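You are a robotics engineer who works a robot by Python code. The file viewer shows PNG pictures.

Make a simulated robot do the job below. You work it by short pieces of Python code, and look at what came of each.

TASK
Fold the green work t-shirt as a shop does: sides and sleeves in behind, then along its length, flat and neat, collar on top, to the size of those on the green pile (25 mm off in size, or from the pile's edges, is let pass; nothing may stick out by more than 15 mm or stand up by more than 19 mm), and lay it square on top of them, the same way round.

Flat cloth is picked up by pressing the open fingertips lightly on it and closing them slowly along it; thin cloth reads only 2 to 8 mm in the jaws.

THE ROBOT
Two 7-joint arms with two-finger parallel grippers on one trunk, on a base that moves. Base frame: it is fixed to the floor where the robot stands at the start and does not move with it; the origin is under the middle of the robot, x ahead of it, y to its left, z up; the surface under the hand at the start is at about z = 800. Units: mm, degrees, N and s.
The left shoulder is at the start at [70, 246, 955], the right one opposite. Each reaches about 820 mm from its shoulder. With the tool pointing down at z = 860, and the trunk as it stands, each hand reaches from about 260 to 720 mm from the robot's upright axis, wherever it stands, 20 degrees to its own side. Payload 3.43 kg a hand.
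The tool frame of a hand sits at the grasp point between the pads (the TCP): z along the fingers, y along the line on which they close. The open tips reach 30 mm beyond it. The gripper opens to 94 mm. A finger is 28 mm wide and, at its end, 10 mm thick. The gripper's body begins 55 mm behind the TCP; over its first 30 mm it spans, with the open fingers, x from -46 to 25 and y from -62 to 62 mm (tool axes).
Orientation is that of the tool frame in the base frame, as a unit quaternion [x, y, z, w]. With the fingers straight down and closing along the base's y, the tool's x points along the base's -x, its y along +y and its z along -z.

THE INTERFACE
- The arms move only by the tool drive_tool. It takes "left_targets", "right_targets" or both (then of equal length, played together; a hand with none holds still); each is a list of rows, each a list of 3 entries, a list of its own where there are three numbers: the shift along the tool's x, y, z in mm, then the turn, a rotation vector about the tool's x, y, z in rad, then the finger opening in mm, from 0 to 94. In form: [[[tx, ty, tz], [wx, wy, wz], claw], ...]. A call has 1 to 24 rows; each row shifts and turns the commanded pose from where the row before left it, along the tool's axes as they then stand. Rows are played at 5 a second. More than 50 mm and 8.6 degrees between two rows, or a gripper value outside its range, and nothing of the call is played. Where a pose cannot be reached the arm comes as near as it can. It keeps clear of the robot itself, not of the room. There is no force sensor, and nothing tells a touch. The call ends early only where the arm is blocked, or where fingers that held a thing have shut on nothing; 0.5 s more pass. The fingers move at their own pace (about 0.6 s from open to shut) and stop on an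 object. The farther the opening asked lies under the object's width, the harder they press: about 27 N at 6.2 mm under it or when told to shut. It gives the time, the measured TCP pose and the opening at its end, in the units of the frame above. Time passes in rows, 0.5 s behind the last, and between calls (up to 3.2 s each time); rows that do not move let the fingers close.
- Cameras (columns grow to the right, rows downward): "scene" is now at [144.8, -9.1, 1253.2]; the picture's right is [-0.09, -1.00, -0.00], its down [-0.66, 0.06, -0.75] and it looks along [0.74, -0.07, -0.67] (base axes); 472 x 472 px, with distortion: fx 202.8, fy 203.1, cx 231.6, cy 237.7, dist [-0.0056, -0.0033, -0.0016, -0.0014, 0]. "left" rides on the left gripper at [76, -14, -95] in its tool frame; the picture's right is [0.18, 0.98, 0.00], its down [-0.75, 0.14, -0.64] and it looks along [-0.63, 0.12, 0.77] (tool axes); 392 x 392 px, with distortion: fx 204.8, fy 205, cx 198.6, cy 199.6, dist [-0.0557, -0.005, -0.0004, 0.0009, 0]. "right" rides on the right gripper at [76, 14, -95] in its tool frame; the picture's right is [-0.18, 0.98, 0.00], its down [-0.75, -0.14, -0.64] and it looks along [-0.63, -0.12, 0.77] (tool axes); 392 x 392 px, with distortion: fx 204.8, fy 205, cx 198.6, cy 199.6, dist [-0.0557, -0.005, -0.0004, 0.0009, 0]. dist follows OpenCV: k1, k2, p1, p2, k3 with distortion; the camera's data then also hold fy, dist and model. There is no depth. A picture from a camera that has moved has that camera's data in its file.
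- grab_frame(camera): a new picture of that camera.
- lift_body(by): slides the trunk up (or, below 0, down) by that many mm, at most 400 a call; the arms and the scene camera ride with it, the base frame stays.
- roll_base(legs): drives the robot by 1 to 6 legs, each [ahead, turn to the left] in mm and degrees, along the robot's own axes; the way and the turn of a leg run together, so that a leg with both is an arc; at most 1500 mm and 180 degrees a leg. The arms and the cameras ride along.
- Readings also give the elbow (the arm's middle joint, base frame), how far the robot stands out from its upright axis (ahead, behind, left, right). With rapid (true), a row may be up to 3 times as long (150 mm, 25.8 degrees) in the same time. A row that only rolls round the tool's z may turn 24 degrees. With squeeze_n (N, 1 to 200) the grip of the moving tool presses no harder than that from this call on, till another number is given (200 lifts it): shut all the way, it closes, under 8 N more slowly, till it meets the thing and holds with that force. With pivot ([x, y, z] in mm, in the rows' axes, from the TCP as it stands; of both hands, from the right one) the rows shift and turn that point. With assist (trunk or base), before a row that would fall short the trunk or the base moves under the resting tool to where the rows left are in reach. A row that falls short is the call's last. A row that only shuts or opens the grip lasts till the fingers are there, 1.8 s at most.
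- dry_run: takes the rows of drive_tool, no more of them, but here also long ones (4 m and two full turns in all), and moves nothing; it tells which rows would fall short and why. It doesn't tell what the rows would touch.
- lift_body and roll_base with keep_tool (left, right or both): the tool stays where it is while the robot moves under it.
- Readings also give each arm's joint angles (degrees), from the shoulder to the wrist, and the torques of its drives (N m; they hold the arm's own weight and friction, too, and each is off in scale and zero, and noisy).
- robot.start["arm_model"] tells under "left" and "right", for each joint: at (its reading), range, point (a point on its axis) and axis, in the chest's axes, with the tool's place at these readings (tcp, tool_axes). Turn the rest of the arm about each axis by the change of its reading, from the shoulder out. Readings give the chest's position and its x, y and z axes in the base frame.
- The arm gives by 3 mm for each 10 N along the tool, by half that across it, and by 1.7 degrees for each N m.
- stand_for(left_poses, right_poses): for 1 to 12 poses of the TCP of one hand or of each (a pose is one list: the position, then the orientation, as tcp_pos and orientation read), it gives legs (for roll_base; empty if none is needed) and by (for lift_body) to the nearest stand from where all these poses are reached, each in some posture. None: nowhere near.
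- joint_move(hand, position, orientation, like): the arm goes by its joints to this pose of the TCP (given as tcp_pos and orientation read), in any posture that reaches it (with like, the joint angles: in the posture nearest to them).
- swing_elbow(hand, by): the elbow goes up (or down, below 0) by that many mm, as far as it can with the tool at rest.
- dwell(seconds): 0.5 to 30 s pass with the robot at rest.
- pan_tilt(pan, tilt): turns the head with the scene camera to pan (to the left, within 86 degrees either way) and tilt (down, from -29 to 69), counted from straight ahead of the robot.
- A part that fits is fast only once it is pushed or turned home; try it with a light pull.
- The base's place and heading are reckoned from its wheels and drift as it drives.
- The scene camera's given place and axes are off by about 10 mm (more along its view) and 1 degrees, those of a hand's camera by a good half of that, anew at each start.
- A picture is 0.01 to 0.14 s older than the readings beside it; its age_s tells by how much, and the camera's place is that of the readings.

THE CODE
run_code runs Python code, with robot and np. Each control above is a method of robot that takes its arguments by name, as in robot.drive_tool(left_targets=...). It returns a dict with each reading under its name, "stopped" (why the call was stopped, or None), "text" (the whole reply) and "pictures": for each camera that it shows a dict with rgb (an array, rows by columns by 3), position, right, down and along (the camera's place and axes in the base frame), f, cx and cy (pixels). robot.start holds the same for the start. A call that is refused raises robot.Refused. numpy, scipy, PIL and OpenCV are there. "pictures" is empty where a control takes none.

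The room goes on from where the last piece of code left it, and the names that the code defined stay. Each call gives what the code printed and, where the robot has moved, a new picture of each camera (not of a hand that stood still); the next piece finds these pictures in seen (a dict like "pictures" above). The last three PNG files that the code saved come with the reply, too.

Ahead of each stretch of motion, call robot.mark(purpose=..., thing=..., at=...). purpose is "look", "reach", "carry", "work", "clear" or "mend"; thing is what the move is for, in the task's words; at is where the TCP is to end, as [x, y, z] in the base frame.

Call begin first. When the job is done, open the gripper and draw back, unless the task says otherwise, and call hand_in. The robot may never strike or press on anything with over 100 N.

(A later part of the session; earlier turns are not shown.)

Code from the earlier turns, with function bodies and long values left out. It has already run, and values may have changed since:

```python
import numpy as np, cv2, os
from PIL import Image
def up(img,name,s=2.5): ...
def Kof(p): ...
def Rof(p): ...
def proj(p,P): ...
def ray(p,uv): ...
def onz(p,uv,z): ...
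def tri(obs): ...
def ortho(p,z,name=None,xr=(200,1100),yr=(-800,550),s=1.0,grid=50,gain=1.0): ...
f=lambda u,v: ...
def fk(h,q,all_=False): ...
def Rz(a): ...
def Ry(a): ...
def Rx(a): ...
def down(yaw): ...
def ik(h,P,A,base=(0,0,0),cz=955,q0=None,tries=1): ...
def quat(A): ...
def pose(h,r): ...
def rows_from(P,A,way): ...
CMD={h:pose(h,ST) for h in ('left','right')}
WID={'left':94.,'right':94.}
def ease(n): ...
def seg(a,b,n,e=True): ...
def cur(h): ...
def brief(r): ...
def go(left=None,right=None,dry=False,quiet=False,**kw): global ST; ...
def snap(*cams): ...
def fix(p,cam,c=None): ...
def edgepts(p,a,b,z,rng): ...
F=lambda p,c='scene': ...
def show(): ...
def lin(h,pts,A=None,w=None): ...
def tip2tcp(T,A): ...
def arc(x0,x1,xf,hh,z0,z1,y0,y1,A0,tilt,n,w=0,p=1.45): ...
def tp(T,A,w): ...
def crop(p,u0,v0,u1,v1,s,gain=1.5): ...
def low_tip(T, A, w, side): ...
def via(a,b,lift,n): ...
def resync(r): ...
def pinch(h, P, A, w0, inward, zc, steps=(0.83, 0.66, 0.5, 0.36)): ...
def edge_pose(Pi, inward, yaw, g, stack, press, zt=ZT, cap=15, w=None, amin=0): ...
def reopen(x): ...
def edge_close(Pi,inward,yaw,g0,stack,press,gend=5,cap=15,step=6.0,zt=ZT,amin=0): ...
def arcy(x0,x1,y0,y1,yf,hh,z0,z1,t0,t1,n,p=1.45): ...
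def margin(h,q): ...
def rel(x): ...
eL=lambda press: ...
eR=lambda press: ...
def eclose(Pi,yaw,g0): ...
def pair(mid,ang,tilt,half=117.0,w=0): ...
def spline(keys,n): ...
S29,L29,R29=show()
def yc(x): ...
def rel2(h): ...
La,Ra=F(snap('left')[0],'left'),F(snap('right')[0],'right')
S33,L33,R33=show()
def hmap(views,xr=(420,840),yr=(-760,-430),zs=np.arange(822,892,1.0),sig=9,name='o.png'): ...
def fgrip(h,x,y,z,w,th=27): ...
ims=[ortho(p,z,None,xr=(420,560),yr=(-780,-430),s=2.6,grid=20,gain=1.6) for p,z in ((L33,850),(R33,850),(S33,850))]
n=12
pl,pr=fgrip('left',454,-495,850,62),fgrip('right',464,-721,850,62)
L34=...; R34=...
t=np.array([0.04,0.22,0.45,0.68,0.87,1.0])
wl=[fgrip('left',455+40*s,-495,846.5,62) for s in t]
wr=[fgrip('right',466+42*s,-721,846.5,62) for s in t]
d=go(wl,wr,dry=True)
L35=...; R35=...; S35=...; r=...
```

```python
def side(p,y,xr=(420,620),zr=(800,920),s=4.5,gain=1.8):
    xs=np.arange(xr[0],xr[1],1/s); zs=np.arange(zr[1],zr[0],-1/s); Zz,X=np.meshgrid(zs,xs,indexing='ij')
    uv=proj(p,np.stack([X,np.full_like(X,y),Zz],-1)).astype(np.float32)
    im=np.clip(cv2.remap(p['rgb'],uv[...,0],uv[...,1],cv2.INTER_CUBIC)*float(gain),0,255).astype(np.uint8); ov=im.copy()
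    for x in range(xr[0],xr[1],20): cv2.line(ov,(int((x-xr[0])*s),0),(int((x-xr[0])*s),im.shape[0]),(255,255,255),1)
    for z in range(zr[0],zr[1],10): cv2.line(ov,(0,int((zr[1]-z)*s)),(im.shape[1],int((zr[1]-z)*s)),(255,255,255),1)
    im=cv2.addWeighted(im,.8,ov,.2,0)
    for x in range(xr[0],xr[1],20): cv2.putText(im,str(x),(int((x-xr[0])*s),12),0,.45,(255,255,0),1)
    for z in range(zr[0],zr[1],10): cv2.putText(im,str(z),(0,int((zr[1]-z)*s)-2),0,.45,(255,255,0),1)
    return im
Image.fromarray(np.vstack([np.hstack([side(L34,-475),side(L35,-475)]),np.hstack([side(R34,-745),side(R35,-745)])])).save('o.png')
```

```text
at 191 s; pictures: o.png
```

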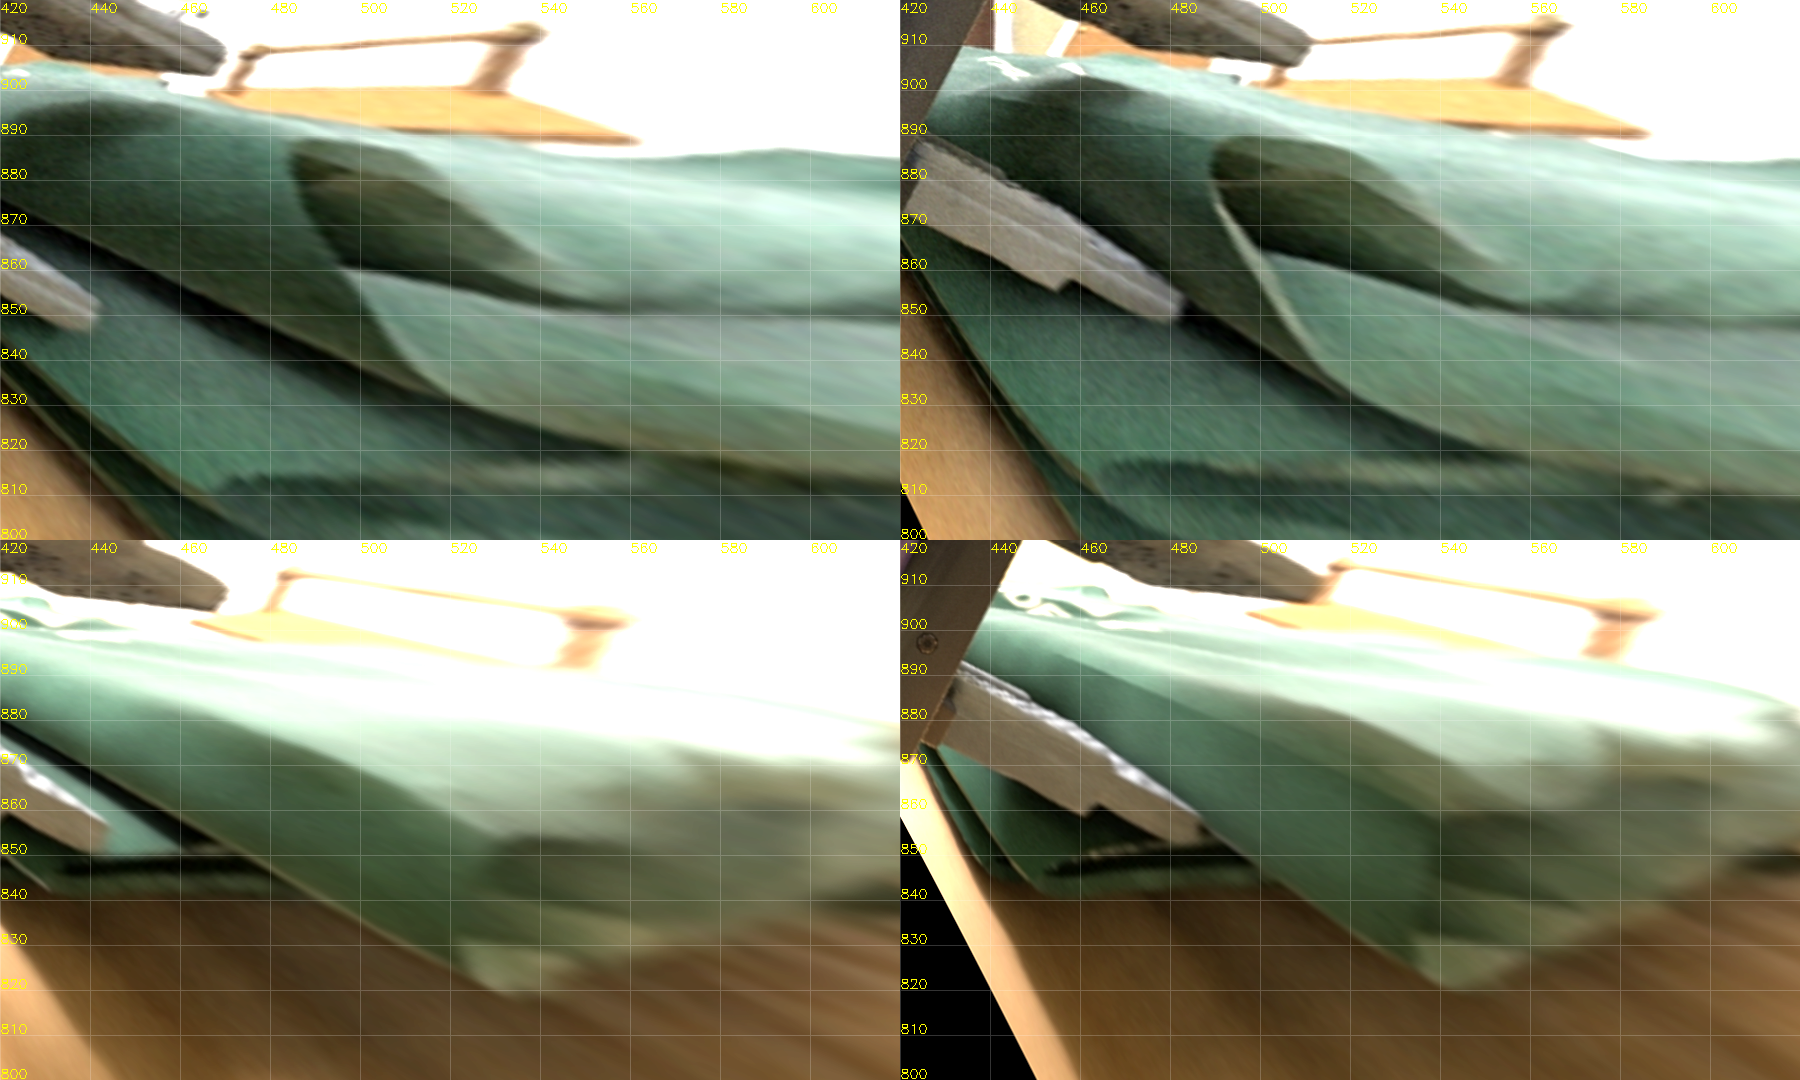

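```python
robot.mark(purpose="mend",thing="fold of the green work t-shirt on the pile",at=[450,-481,862])
def fclose(h,x,y):
    out=[fgrip(h,x,y,z,w) for z,w in ((845.5,55),(844.5,47),(844,39),(843.5,31),(843.5,24),(843.5,17))]
    for w in (10,8.5,8,7.8): p=fgrip(h,x,y,843.5,w); out.append((p[0],p[1],0))
    return out
r=go(fclose('left',495,-495),fclose('right',508,-721))
def hold(h,x,y,z,yaw=0,th=27,w=8):
    A=Rz(yaw)@Ry(-(90-th))@down(-90 if h=='left' else 90); p=low_tip((x,y,z),A,w,(0,0,-1)); return (p[0],A,0)
if min(r['left_width'],r['right_width'])>2.5:
    t=ease(7)
    wl=[hold('left',495-16*s,-495+14*s,843.5,-3*s) for s in t]; wr=[hold('right',508-36*s,-721+9*s,843.5,-3*s) for s in t]
    d=go(wl,wr,dry=True)
    if 'short' not in d['text']: r=go(wl,wr)
S36,L36,R36=show()
ortho(S36,848,'o.png',xr=(400,860),yr=(-790,-400),s=1.8,grid=20,gain=1.5);
```

```text
t 192.6 stopped None base [94.7, -598.5, 0.3] chest [95.8, -598.4, 1240.2]
left [ 470.9 -495.5  863.2] err [ 0.9 -0.5  2.6] [-0.1 -0.5 -0.2] w 8.5 q [82.4, 14.1, 33.8, 122.9, -138.0, -123.3, 96.4] tq [7.2, -2.22, 2.66, 3.75, -0.08, 0.27, 0.1] el [444.0, -296.0, 1178.0]
right [ 482.8 -720.3  862.5] err [-0.2  0.7  1.9] [-0.  -0.3  0. ] w 7.2 q [79.2, 24.7, 36.9, 123.5, -149.2, -118.0, 86.3] tq [10.55, -0.71, 2.67, 2.72, -0.36, -0.28, 0.24] el [428.0, -948.0, 1166.0]
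DRY: every row is in reach
t 194.5 stopped None base [94.7, -598.5, 0.3] chest [95.8, -598.4, 1240.1]
left [ 454.8 -481.6  863.3] err [ 0.7 -1.9  2.6] [-0.3 -0.3 -0. ] w 8.5 q [83.3, 15.2, 29.6, 126.2, -142.0, -123.9, 98.2] tq [8.63, -0.18, 0.82, 3.88, 0.24, -0.04, -0.06] el [443.0, -289.0, 1182.0]
right [ 447.7 -710.2  862.4] err [0.6 0.5 1.7] [ 0.1 -0.5  0. ] w 7.0 q [70.3, 25.4, 42.2, 124.7, -144.5, -130.7, 90.1] tq [7.99, 0.49, 2.23, 4.16, 0.16, -0.13, 0.33] el [414.0, -949.0, 1129.0]
at 196 s; pictures: scene, right, left, l.png, r.png, o.png
```

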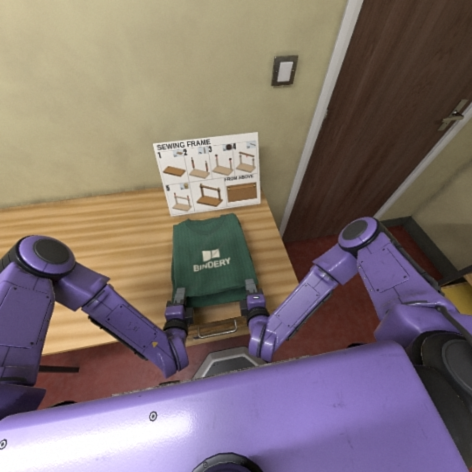

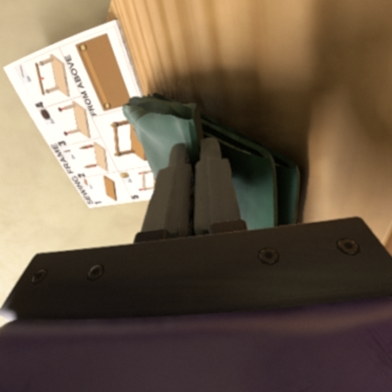

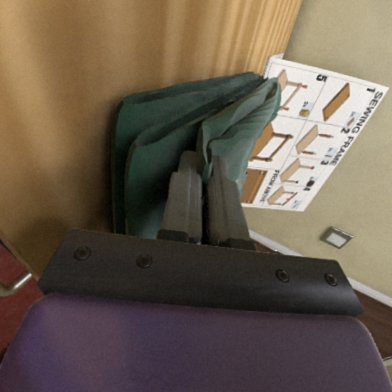

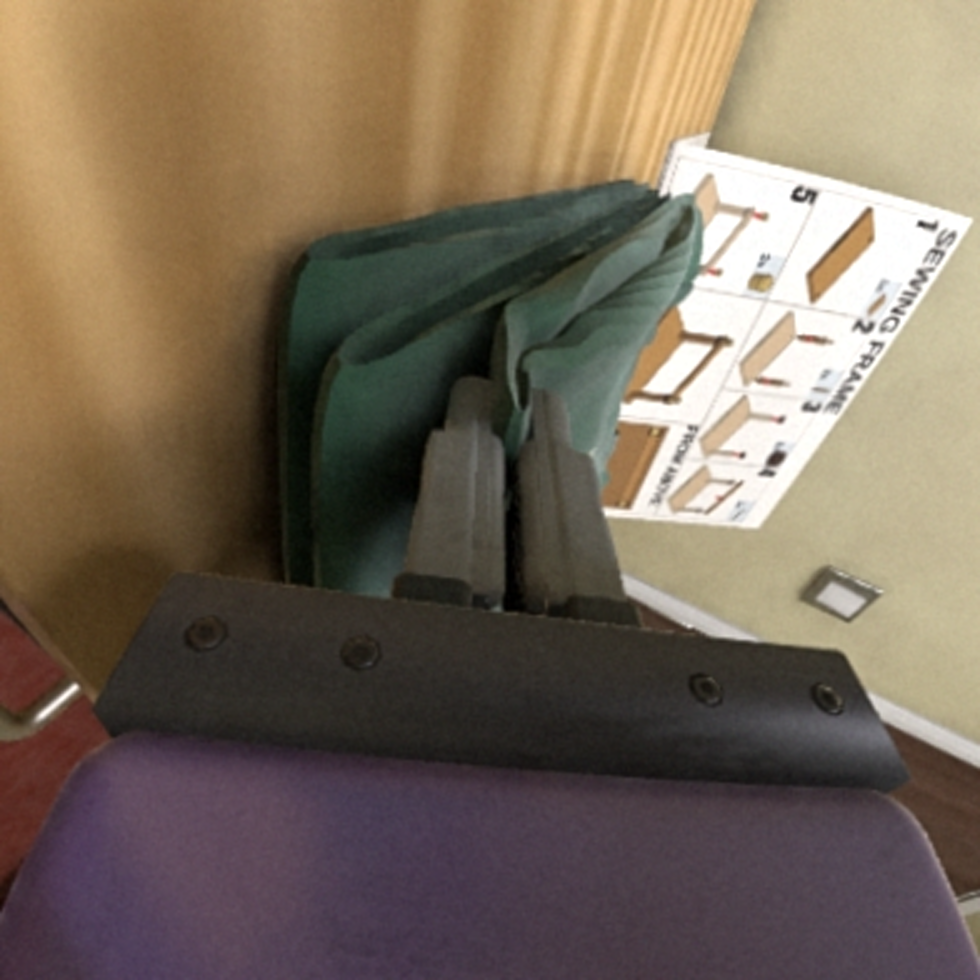

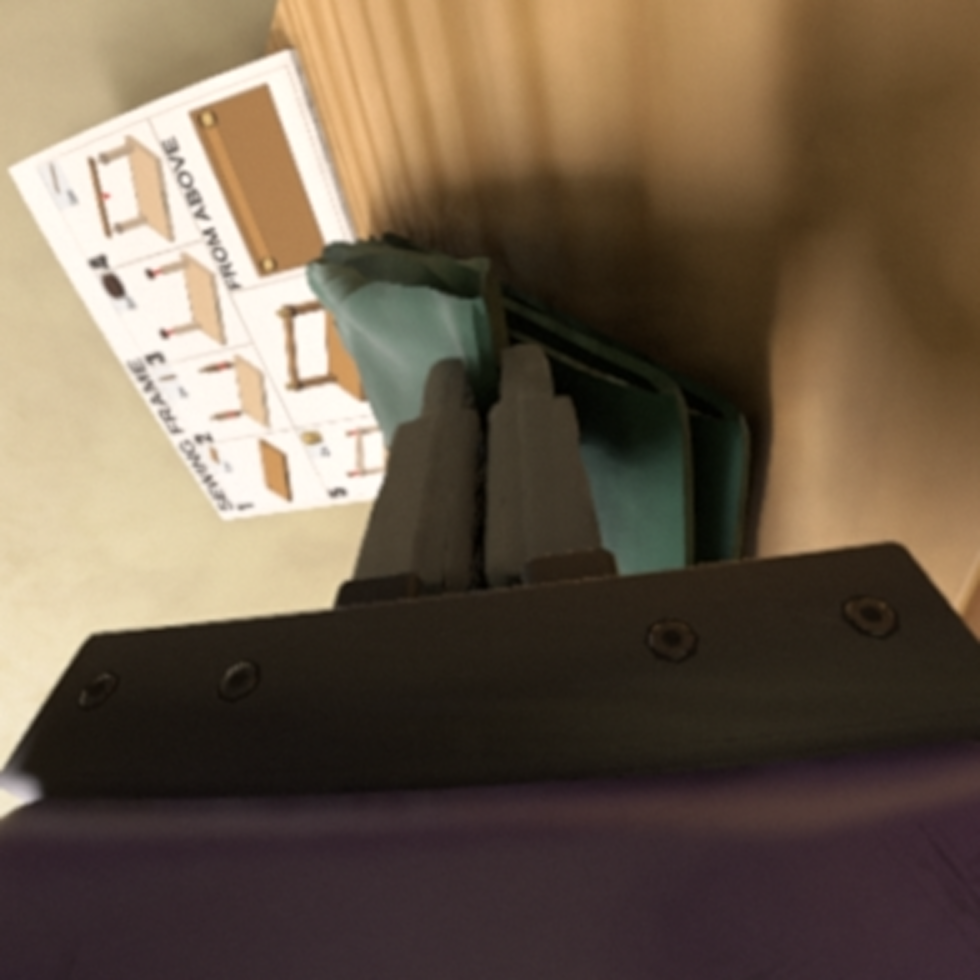

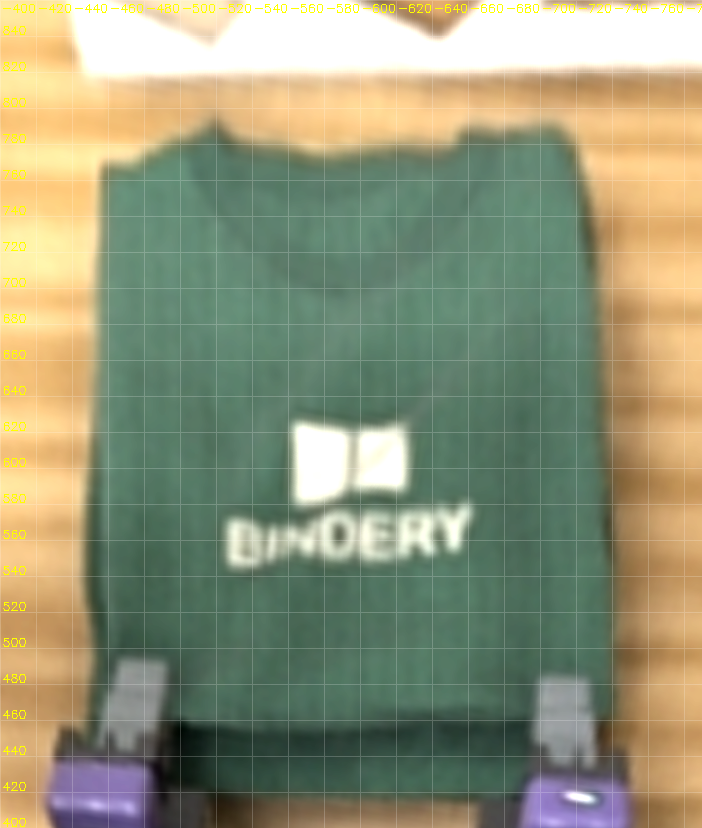

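```python
t=ease(4)
wl=[hold('left',479-9*s,-481+0*s,845.5,-3) for s in t]; wr=[hold('right',472-17*s,-712-4*s,845.5,-3) for s in t]
r=go(wl,wr)
Sx=F(snap('scene')[0])
def fopen(h,x,y):
    A=Rz(-3)@Ry(-63)@down(-90 if h=='left' else 90)
    return [low_tip((x+dx,y,z),A,w,(0,0,-1)) for dx,z,w in ((0,845.5,20),(-1,845.5,34),(-6,845.5,46),(-18,845,50),(-32,844,50),(-46,844,50),(-56,846,50))]
wl,wr=fopen('left',470,-481),fopen('right',455,-716)
d=go(wl,wr,dry=True)
if 'short' not in d['text']:
    robot.mark(purpose="clear",thing="fold of the green work t-shirt on the pile",at=wl[-1][0].round().tolist())
    r=go(wl,wr)
S37,L37,R37=show()
Image.fromarray(np.hstack([ortho(p,848,None,xr=(400,860),yr=(-790,-400),s=1.8,grid=20,gain=1.5) for p in (Sx,S37)])).save('o.png')
```

```text
t 199.6 stopped None base [94.7, -598.5, 0.3] chest [96.2, -598.3, 1240.1]
left [ 446.1 -480.1  864.5] err [ 1.  -0.4  1.8] [-0.2 -0.   0.1] w 8.5 q [82.3, 15.9, 29.9, 127.3, -141.4, -126.3, 98.8] tq [8.54, -0.97, 2.97, 3.54, -0.16, -0.3, -0.08] el [441.0, -285.0, 1177.0]
right [ 430.3 -714.1  863.8] err [0.2 0.6 1.1] [ 0.2 -0.2  0.1] w 7.2 q [68.0, 26.7, 42.2, 126.7, -144.6, -134.6, 91.6] tq [8.14, 0.57, 2.21, 4.65, -0.16, -0.49, 0.21] el [407.0, -956.0, 1119.0]
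DRY: every row is in reach
t 202.0 stopped None base [94.7, -598.5, 0.3] chest [95.9, -598.3, 1240.1]
left [ 398.7 -480.4  883.2] err [ 0.1 -0.2  1.3] [-0.3 -0.1  0.1] w 49.5 q [75.2, 20.7, 32.8, 133.6, -138.2, -141.4, 102.0] tq [7.05, -0.91, 3.0, 4.89, -0.55, -0.46, 0.07] el [426.0, -264.0, 1146.0]
right [ 383.7 -714.7  883.3] err [0.1 0.5 1.4] [ 0.1  0.2 -0.1] w 49.8 q [59.2, 30.6, 45.5, 132.7, -143.2, -148.4, 94.5] tq [7.83, 0.43, 2.97, 5.15, -0.59, -0.92, 0.22] el [380.0, -973.0, 1089.0]
at 202 s; pictures: scene, right, left, l.png, r.png, o.png
```

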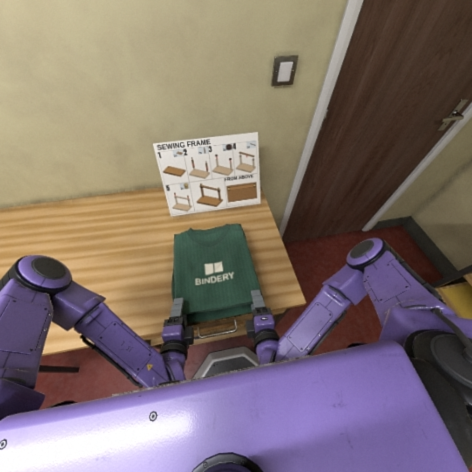

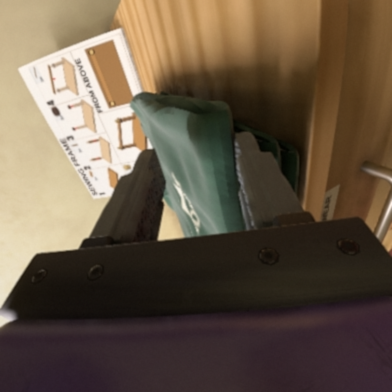

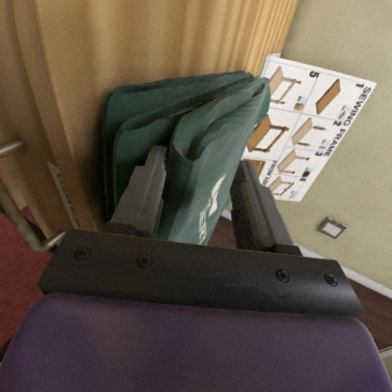

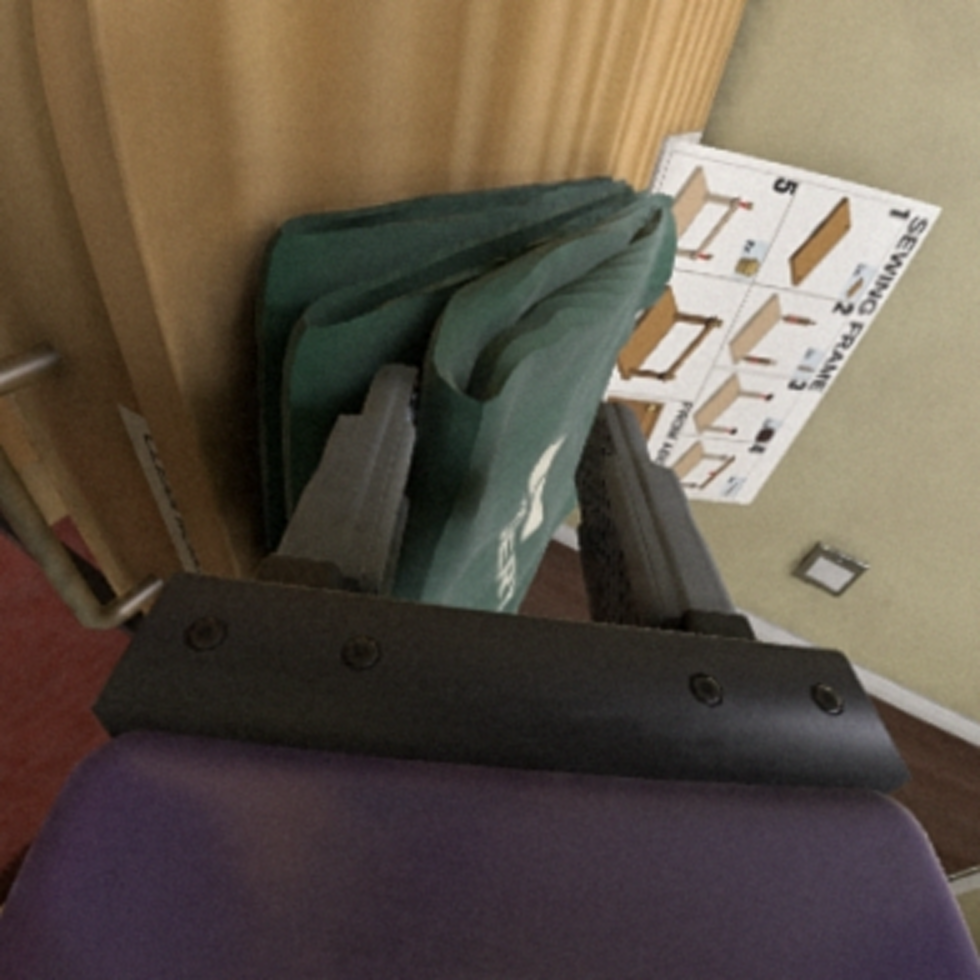

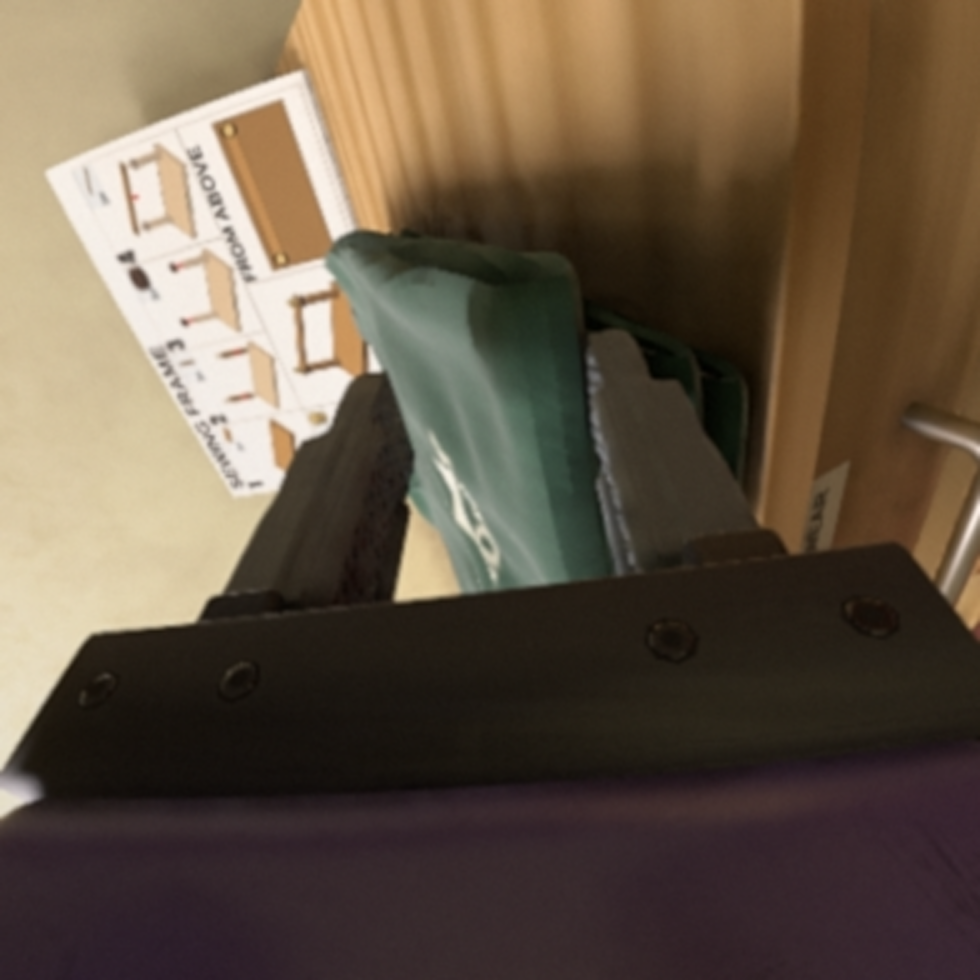

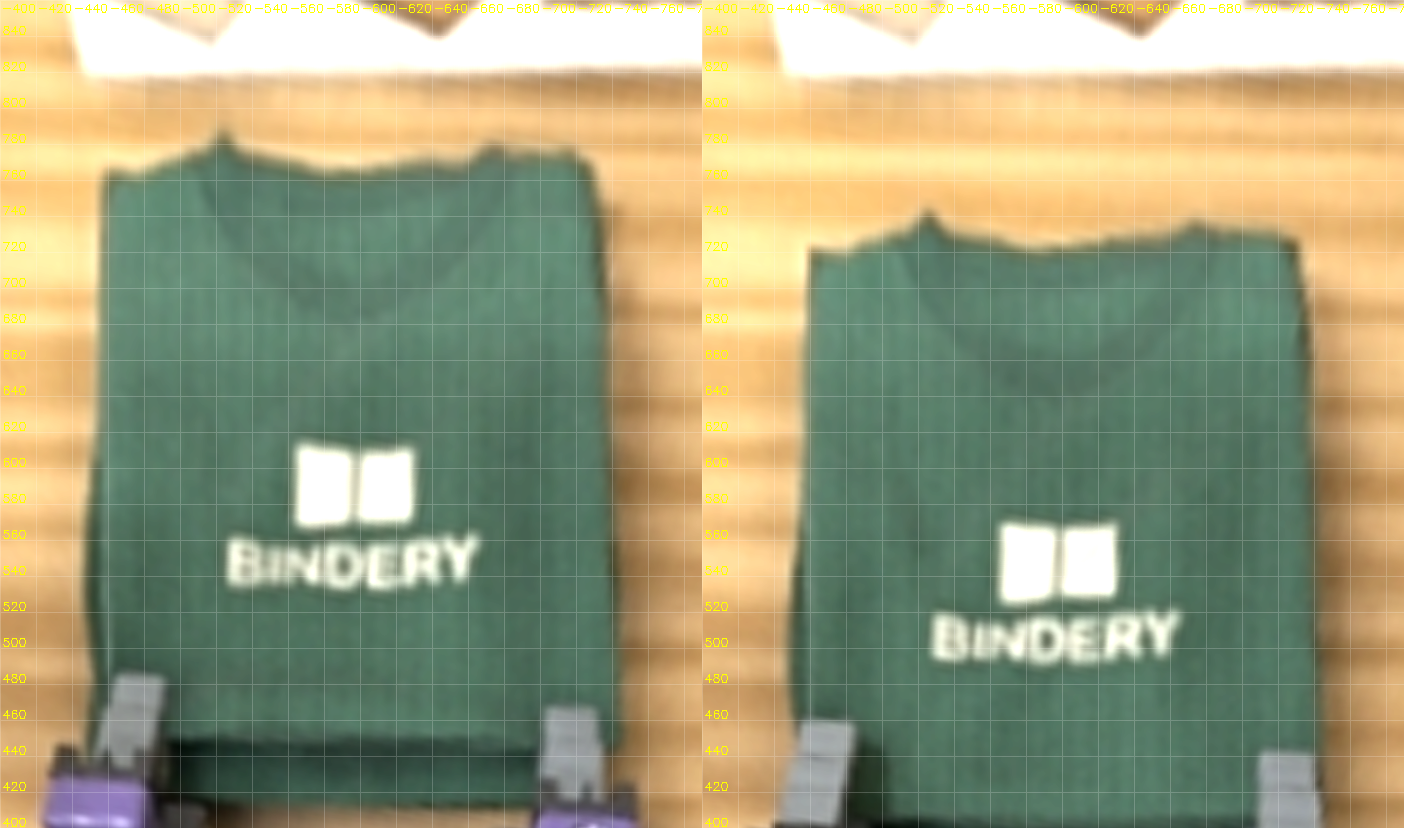

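```python
S38,L38,R38=show()
print(CMD,WID)
```

```text
{'left': (array([ 398.64064512, -480.19505032,  881.8948781 ]), array([[ 5.23359562e-02,  4.53368322e-01,  8.89785431e-01],
       [ 9.98629535e-01, -2.37600269e-02, -4.66316785e-02],
       [-1.97843192e-16,  8.91006524e-01, -4.53990500e-01]])), 'right': (array([ 383.64064512, -715.19505032,  881.8948781 ]), array([[-5.23359562e-02, -4.53368322e-01,  8.89785431e-01],
       [-9.98629535e-01,  2.37600269e-02, -4.66316785e-02],
       [-1.97843192e-16, -8.91006524e-01, -4.53990500e-01]]))} {'left': 50, 'right': 50}
at 202 s; pictures: s.png, l.png, r.png
```

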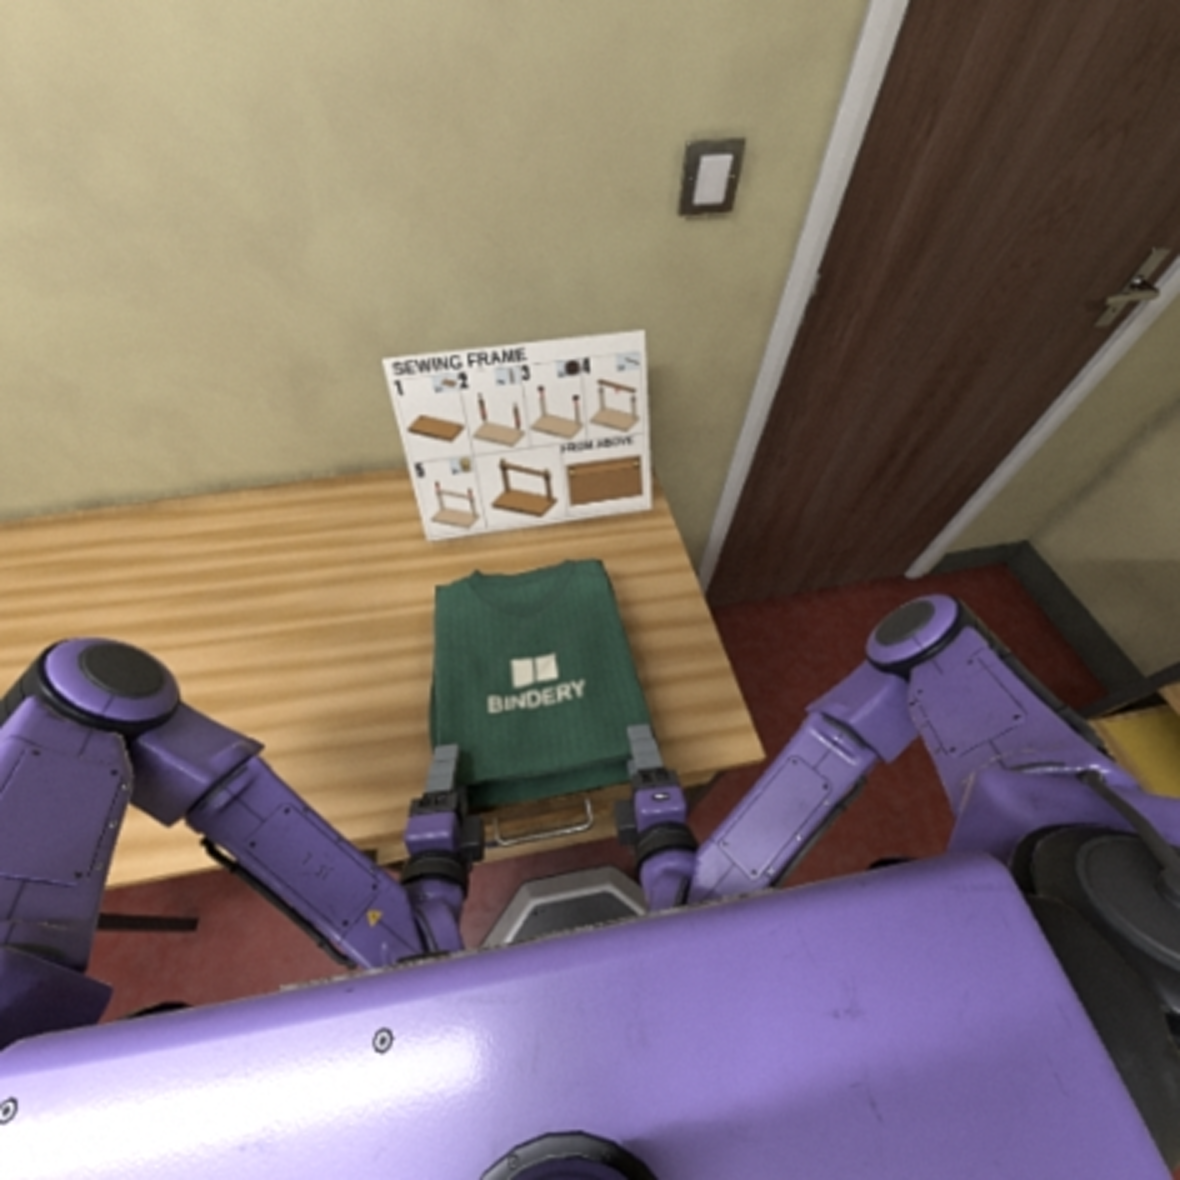

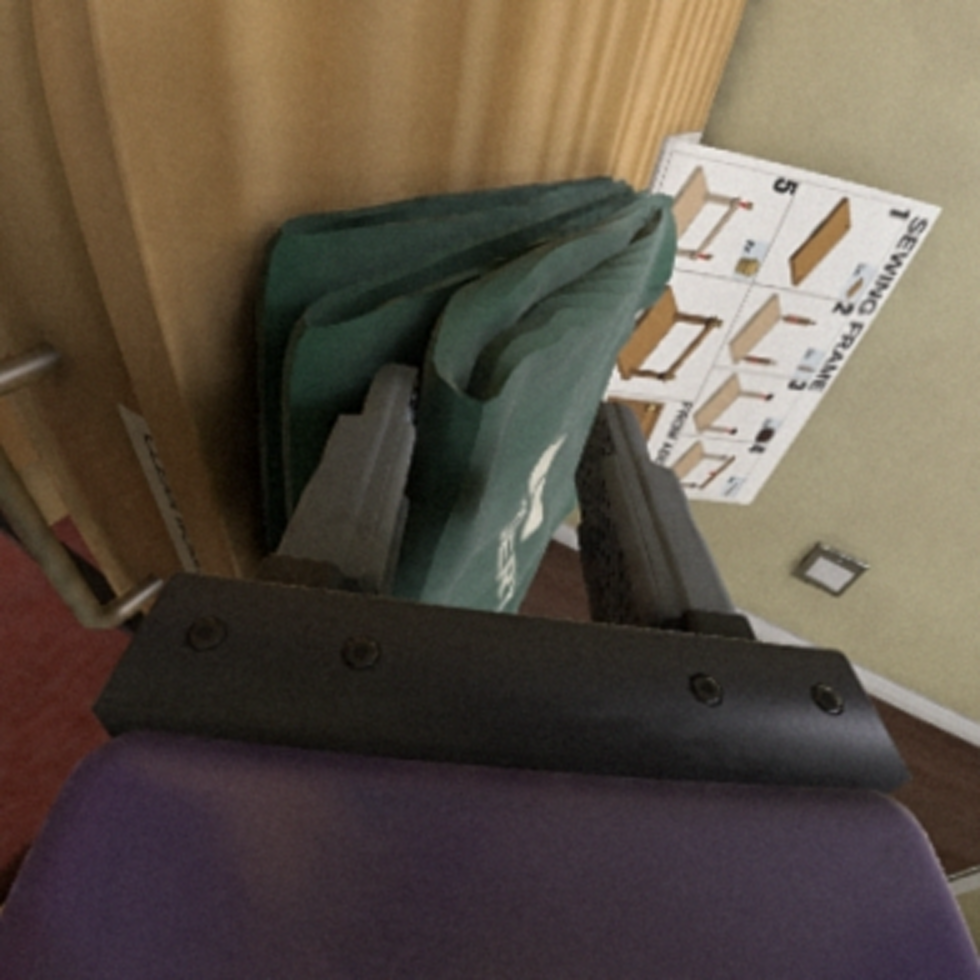

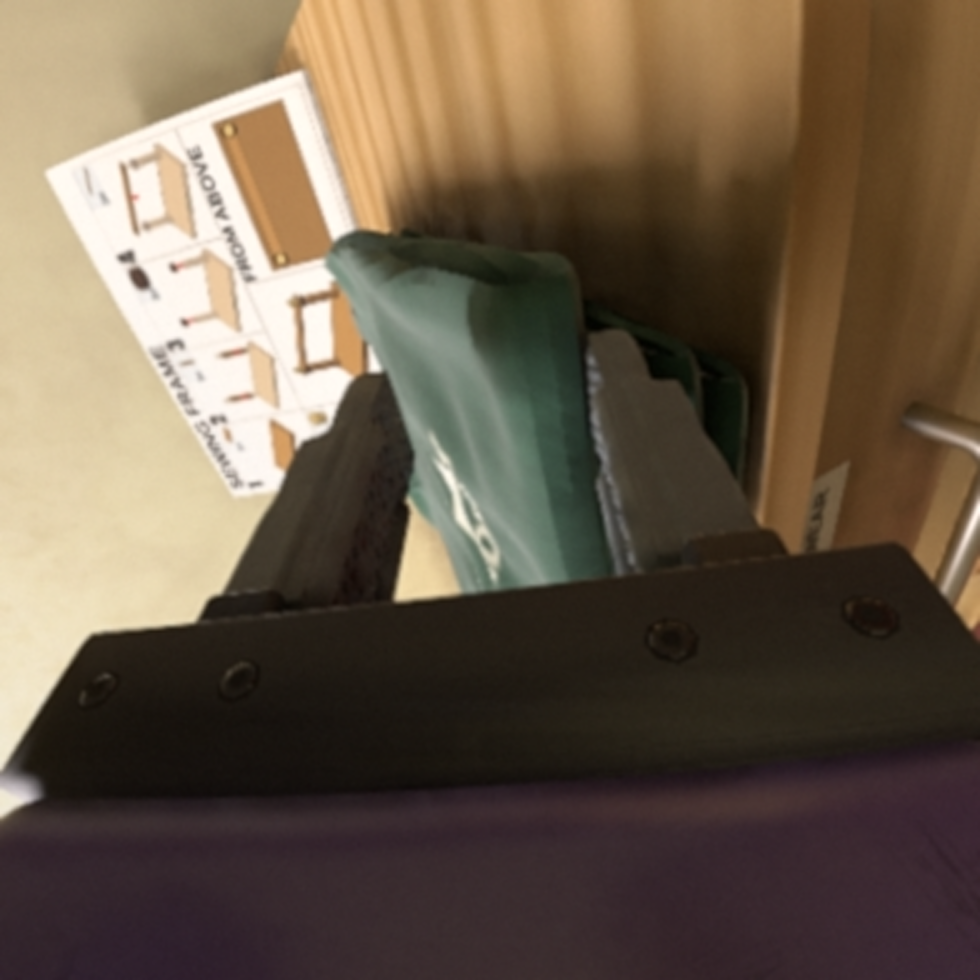

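```python
print(L38['position'],R38['position'],S38['position'])
for z in (800,805,812,820): print(z,onz(L38,[f(285,222),f(262,300),f(262,500),f(612,178),f(305,312),f(285,420)],z).round(0).tolist())
for z in (800,805,812,820): print(z,onz(R38,[f(742,378),f(745,470),f(692,350),f(405,232)],z).round(0).tolist())
ims=[ortho(p,815,None,xr=(340,900),yr=(-800,-390),s=1.3,gain=1.4) for p in (S29,S35,S36,Sx,S38)]
Image.fromarray(np.concatenate(ims[:3],1)).save('a.png')
Image.fromarray(np.concatenate(ims[3:]+[ortho(L38,805,None,xr=(340,900),yr=(-800,-390),s=1.3,gain=1.8)],1)).save('b.png')
Image.fromarray(np.concatenate([side(L38,-455,xr=(360,800),zr=(780,920),s=3.2),side(R38,-733,xr=(360,800),zr=(780,920),s=3.2)],0)).save('c.png')
```

```text
[ 309.67462231 -397.78119797  913.08947962] [ 291.55857893 -777.83755167  911.9010702 ] [ 223.31900007 -614.08649691 1512.28725063]
800 [[417.0, -443.0, 800.0], [407.0, -461.0, 800.0], [395.0, -528.0, 800.0], [728.0, -458.0, 800.0], [422.0, -469.0, 800.0], [409.0, -502.0, 800.0]]
805 [[413.0, -441.0, 805.0], [402.0, -458.0, 805.0], [391.0, -522.0, 805.0], [709.0, -455.0, 805.0], [417.0, -466.0, 805.0], [405.0, -498.0, 805.0]]
812 [[406.0, -438.0, 812.0], [396.0, -454.0, 812.0], [386.0, -514.0, 812.0], [684.0, -452.0, 812.0], [410.0, -462.0, 812.0], [399.0, -491.0, 812.0]]
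820 [[398.0, -435.0, 820.0], [389.0, -450.0, 820.0], [380.0, -505.0, 820.0], [654.0, -447.0, 820.0], [402.0, -457.0, 820.0], [392.0, -484.0, 820.0]]
800 [[389.0, -704.0, 800.0], [385.0, -673.0, 800.0], [409.0, -707.0, 800.0], [698.0, -725.0, 800.0]]
805 [[385.0, -707.0, 805.0], [381.0, -678.0, 805.0], [404.0, -710.0, 805.0], [680.0, -727.0, 805.0]]
812 [[379.0, -712.0, 812.0], [375.0, -684.0, 812.0], [397.0, -715.0, 812.0], [654.0, -731.0, 812.0]]
820 [[372.0, -717.0, 820.0], [368.0, -692.0, 820.0], [388.0, -720.0, 820.0], [625.0, -734.0, 820.0]]
at 202 s; pictures: a.png, b.png, c.png
```

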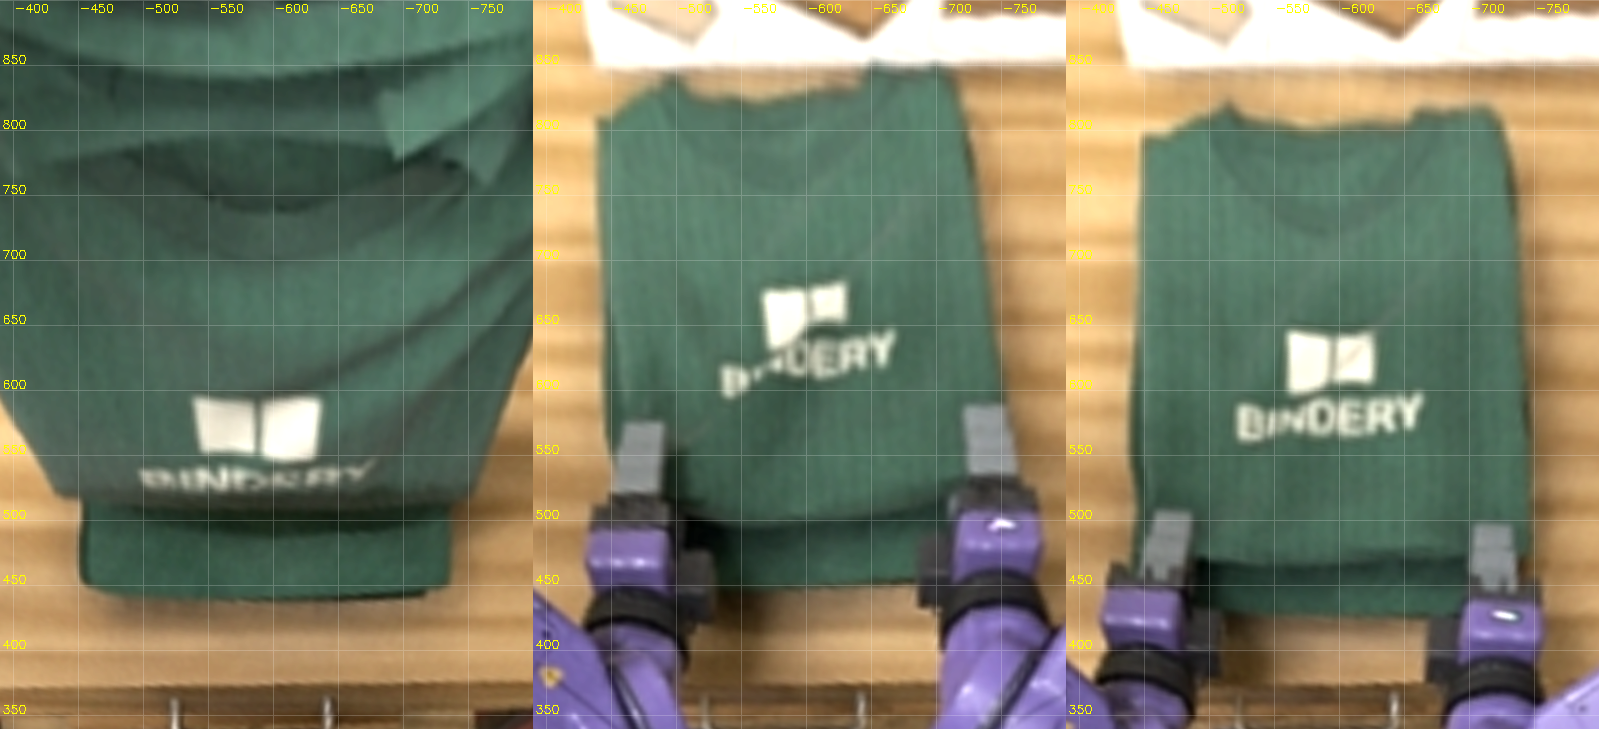

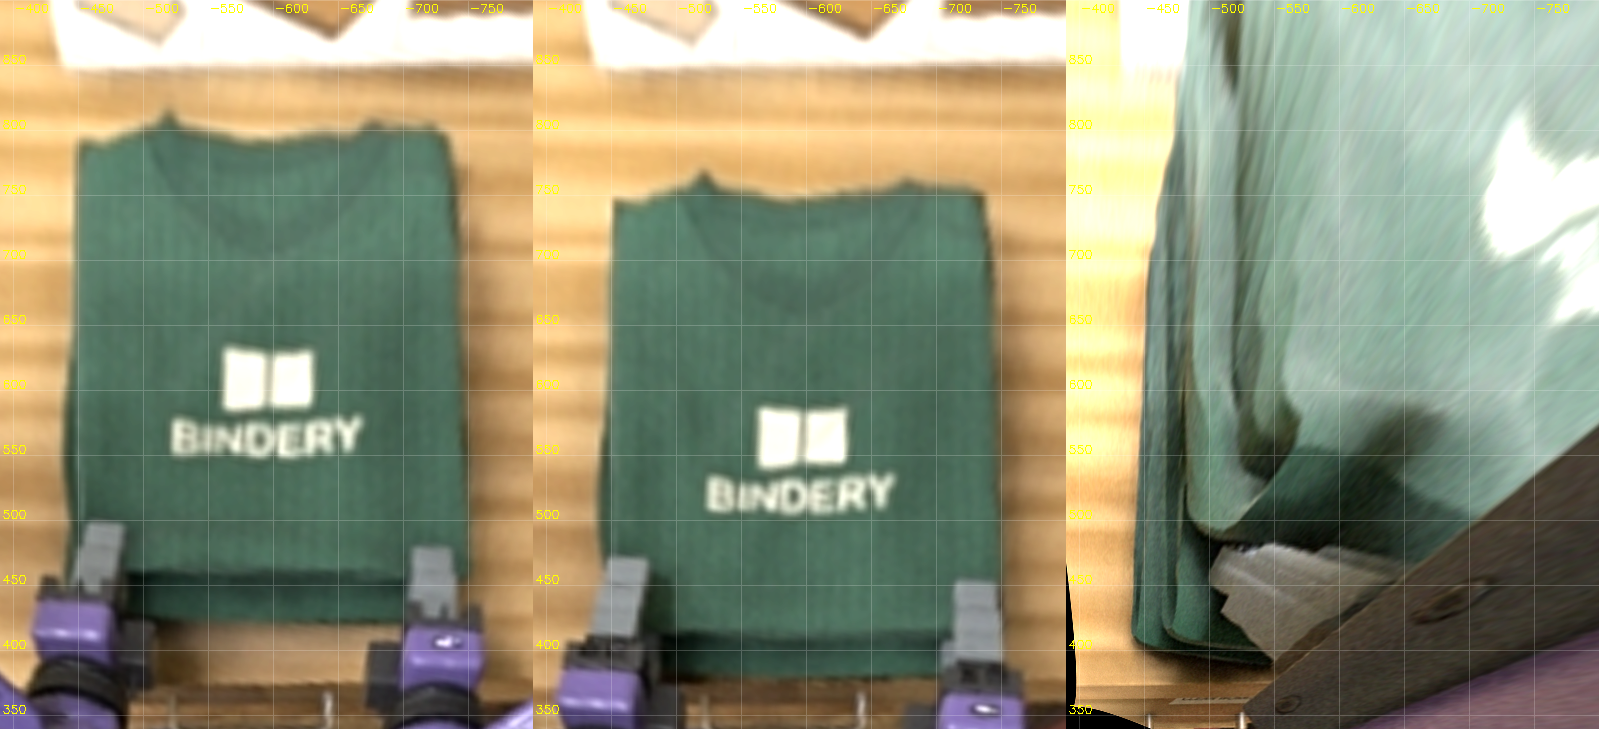

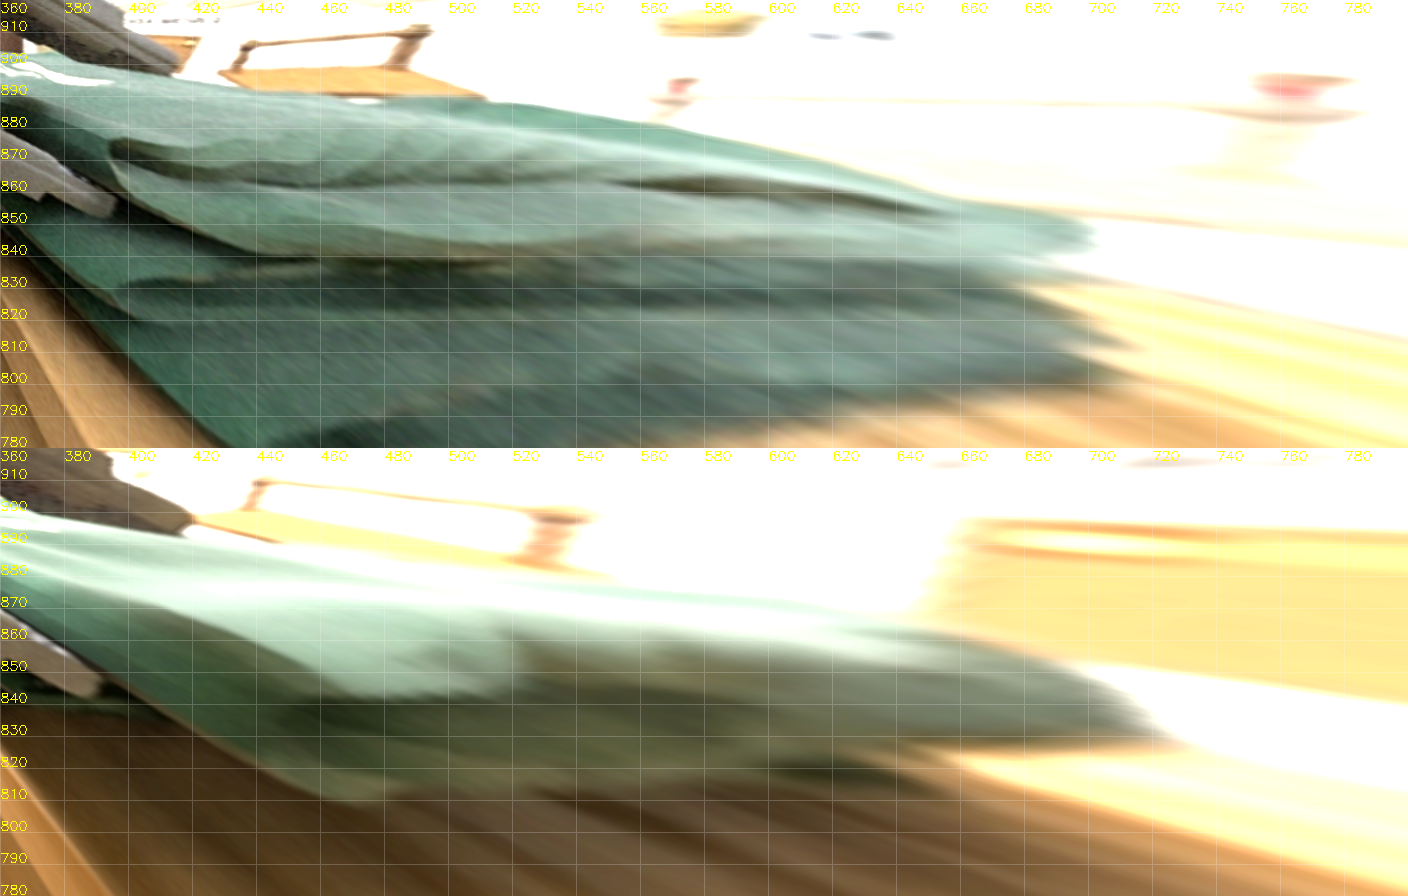

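```python
names=[k for k,v in globals().items() if isinstance(v,dict) and 'rgb' in v and 'position' in v]
for k in names: print(k,np.round(globals()[k]['position']).tolist(),end='; ')
Image.fromarray(np.concatenate([crop(L29,0,0,392,392,2.2,1.4),crop(R29,0,0,392,392,2.2,1.4)],1)).save('a.png')
Image.fromarray(np.concatenate([crop(L38,90,60,280,250,4.5,1.8),crop(R38,120,70,310,260,4.5,2.0)],1)).save('b.png')
Image.fromarray(ortho(S38,815,None,xr=(340,800),yr=(-780,-410),s=2.4,gain=1.7)).save('c.png')
```

```text
v [493.0, 132.0, 1222.0]; sc [145.0, -9.0, 1253.0]; L [493.0, 132.0, 1222.0]; R [306.0, -172.0, 1163.0]; S1 [125.0, -58.0, 1253.0]; q [465.0, -459.0, 1010.0]; S2 [128.0, -14.0, 1525.0]; S3 [128.0, -14.0, 1526.0]; L3 [384.0, 204.0, 1010.0]; R3 [466.0, -467.0, 1011.0]; S4 [127.0, -16.0, 1522.0]; L4 [389.0, 205.0, 930.0]; R4 [474.0, -461.0, 925.0]; S5 [128.0, -16.0, 1522.0]; L5 [249.0, 205.0, 942.0]; R5 [334.0, -460.0, 937.0]; S6 [128.0, -16.0, 1522.0]; L6 [558.0, 206.0, 946.0]; R6 [511.0, -460.0, 932.0]; S7 [128.0, -17.0, 1523.0]; L7 [575.0, 206.0, 1032.0]; R7 [555.0, -461.0, 1027.0]; L3f [383.0, 205.0, 1012.0]; R3f [465.0, -458.0, 1008.0]; S3f [127.0, -17.0, 1522.0]; scf [145.0, -12.0, 1249.0]; S1f [124.0, -61.0, 1249.0]; S8 [128.0, -16.0, 1382.0]; L8 [356.0, 200.0, 905.0]; R8 [368.0, -456.0, 932.0]; S9 [127.0, -16.0, 1382.0]; L9 [397.0, 200.0, 898.0]; R9 [478.0, -456.0, 932.0]; S10 [128.0, -16.0, 1382.0]; L10 [633.0, 197.0, 946.0]; R10 [570.0, -458.0, 1028.0]; Sa [127.0, -16.0, 1382.0]; S11 [329.0, -15.0, 1382.0]; L11 [866.0, 199.0, 1028.0]; R11 [749.0, -456.0, 1023.0]; Lb [890.0, 196.0, 927.0]; Rb [763.0, -465.0, 927.0]; S12 [329.0, -15.0, 1382.0]; L12 [873.0, 198.0, 929.0]; R12 [746.0, -456.0, 925.0]; Sm [331.0, -13.0, 1519.0]; S13 [329.0, -16.0, 1518.0]; L13 [486.0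, 198.0, 949.0]; R13 [565.0, -456.0, 927.0]; S14 [329.0, -16.0, 1516.0]; L14 [480.0, 137.0, 1043.0]; R14 [508.0, -444.0, 1037.0]; S15 [216.0, -84.0, 1518.0]; S16 [216.0, -84.0, 1517.0]; L16 [590.0, -388.0, 987.0]; R16 [378.0, -361.0, 982.0]; S17 [215.0, -84.0, 1516.0]; L17 [592.0, -369.0, 933.0]; R17 [379.0, -339.0, 927.0]; S18 [215.0, -84.0, 1519.0]; L18 [592.0, -400.0, 929.0]; R18 [379.0, -378.0, 926.0]; S19 [214.0, -86.0, 1403.0]; L19 [592.0, -403.0, 923.0]; R19 [380.0, -375.0, 925.0]; S20 [216.0, -83.0, 1403.0]; L20 [594.0, -171.0, 1171.0]; R20 [380.0, -144.0, 1170.0]; S21 [273.0, -13.0, 1403.0]; S22 [275.0, 59.0, 1402.0]; L22 [593.0, 219.0, 960.0]; R22 [380.0, 248.0, 949.0]; S23 [275.0, 59.0, 1403.0]; L23 [594.0, 243.0, 985.0]; R23 [379.0, 273.0, 980.0]; S24 [274.0, 58.0, 1402.0]; L24 [755.0, 270.0, 931.0]; R24 [374.0, 272.0, 925.0]; S25 [273.0, 59.0, 1404.0]; L25 [754.0, 266.0, 924.0]; R25 [373.0, 265.0, 918.0]; S26 [275.0, 59.0, 1402.0]; L26 [755.0, 217.0, 1042.0]; R26 [375.0, 215.0, 1037.0]; S27 [275.0, 59.0, 1403.0]; L27 [425.0, 347.0, 1272.0]; R27 [568.0, -3.0, 1267.0]; S28 [81.0, -726.0, 1403.0]; L28 [296.0, -972.0, 1272.0]; S29 [224.0, -614.0, 1403.0]; L29 [471.0, -402.0, 1272.0]; R29 [473.0, -781.0, 1267.0]; S30 [223.0, -614.0, 1403.0]; L30 [614.0, -397.0, 1069.0]; R30 [619.0, -778.0, 1063.0]; S31 [223.0, -614.0, 1403.0]; L31 [705.0, -395.0, 991.0]; R31 [712.0, -775.0, 986.0]; S32 [223.0, -614.0, 1403.0]; L32 [695.0, -360.0, 1062.0]; R32 [696.0, -810.0, 1057.0]; La [606.0, -352.0, 1167.0]; Ra [605.0, -828.0, 1162.0]; S33 [224.0, -614.0, 1403.0]; L33 [505.0, -363.0, 1147.0]; R33 [505.0, -819.0, 1142.0]; S34 [222.0, -614.0, 1513.0]; L34 [348.0, -418.0, 917.0]; R34 [362.0, -788.0, 915.0]; S35 [223.0, -614.0, 1513.0]; L35 [388.0, -418.0, 920.0]; R35 [405.0, -788.0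, 918.0]; S36 [223.0, -614.0, 1512.0]; L36 [366.0, -399.0, 893.0]; R36 [356.0, -774.0, 890.0]; Sx [224.0, -614.0, 1512.0]; S37 [223.0, -614.0, 1512.0]; L37 [310.0, -398.0, 913.0]; R37 [292.0, -778.0, 912.0]; S38 [223.0, -614.0, 1512.0]; L38 [310.0, -398.0, 913.0]; R38 [292.0, -778.0, 912.0];
at 202 s; pictures: a.png, b.png, c.png
```

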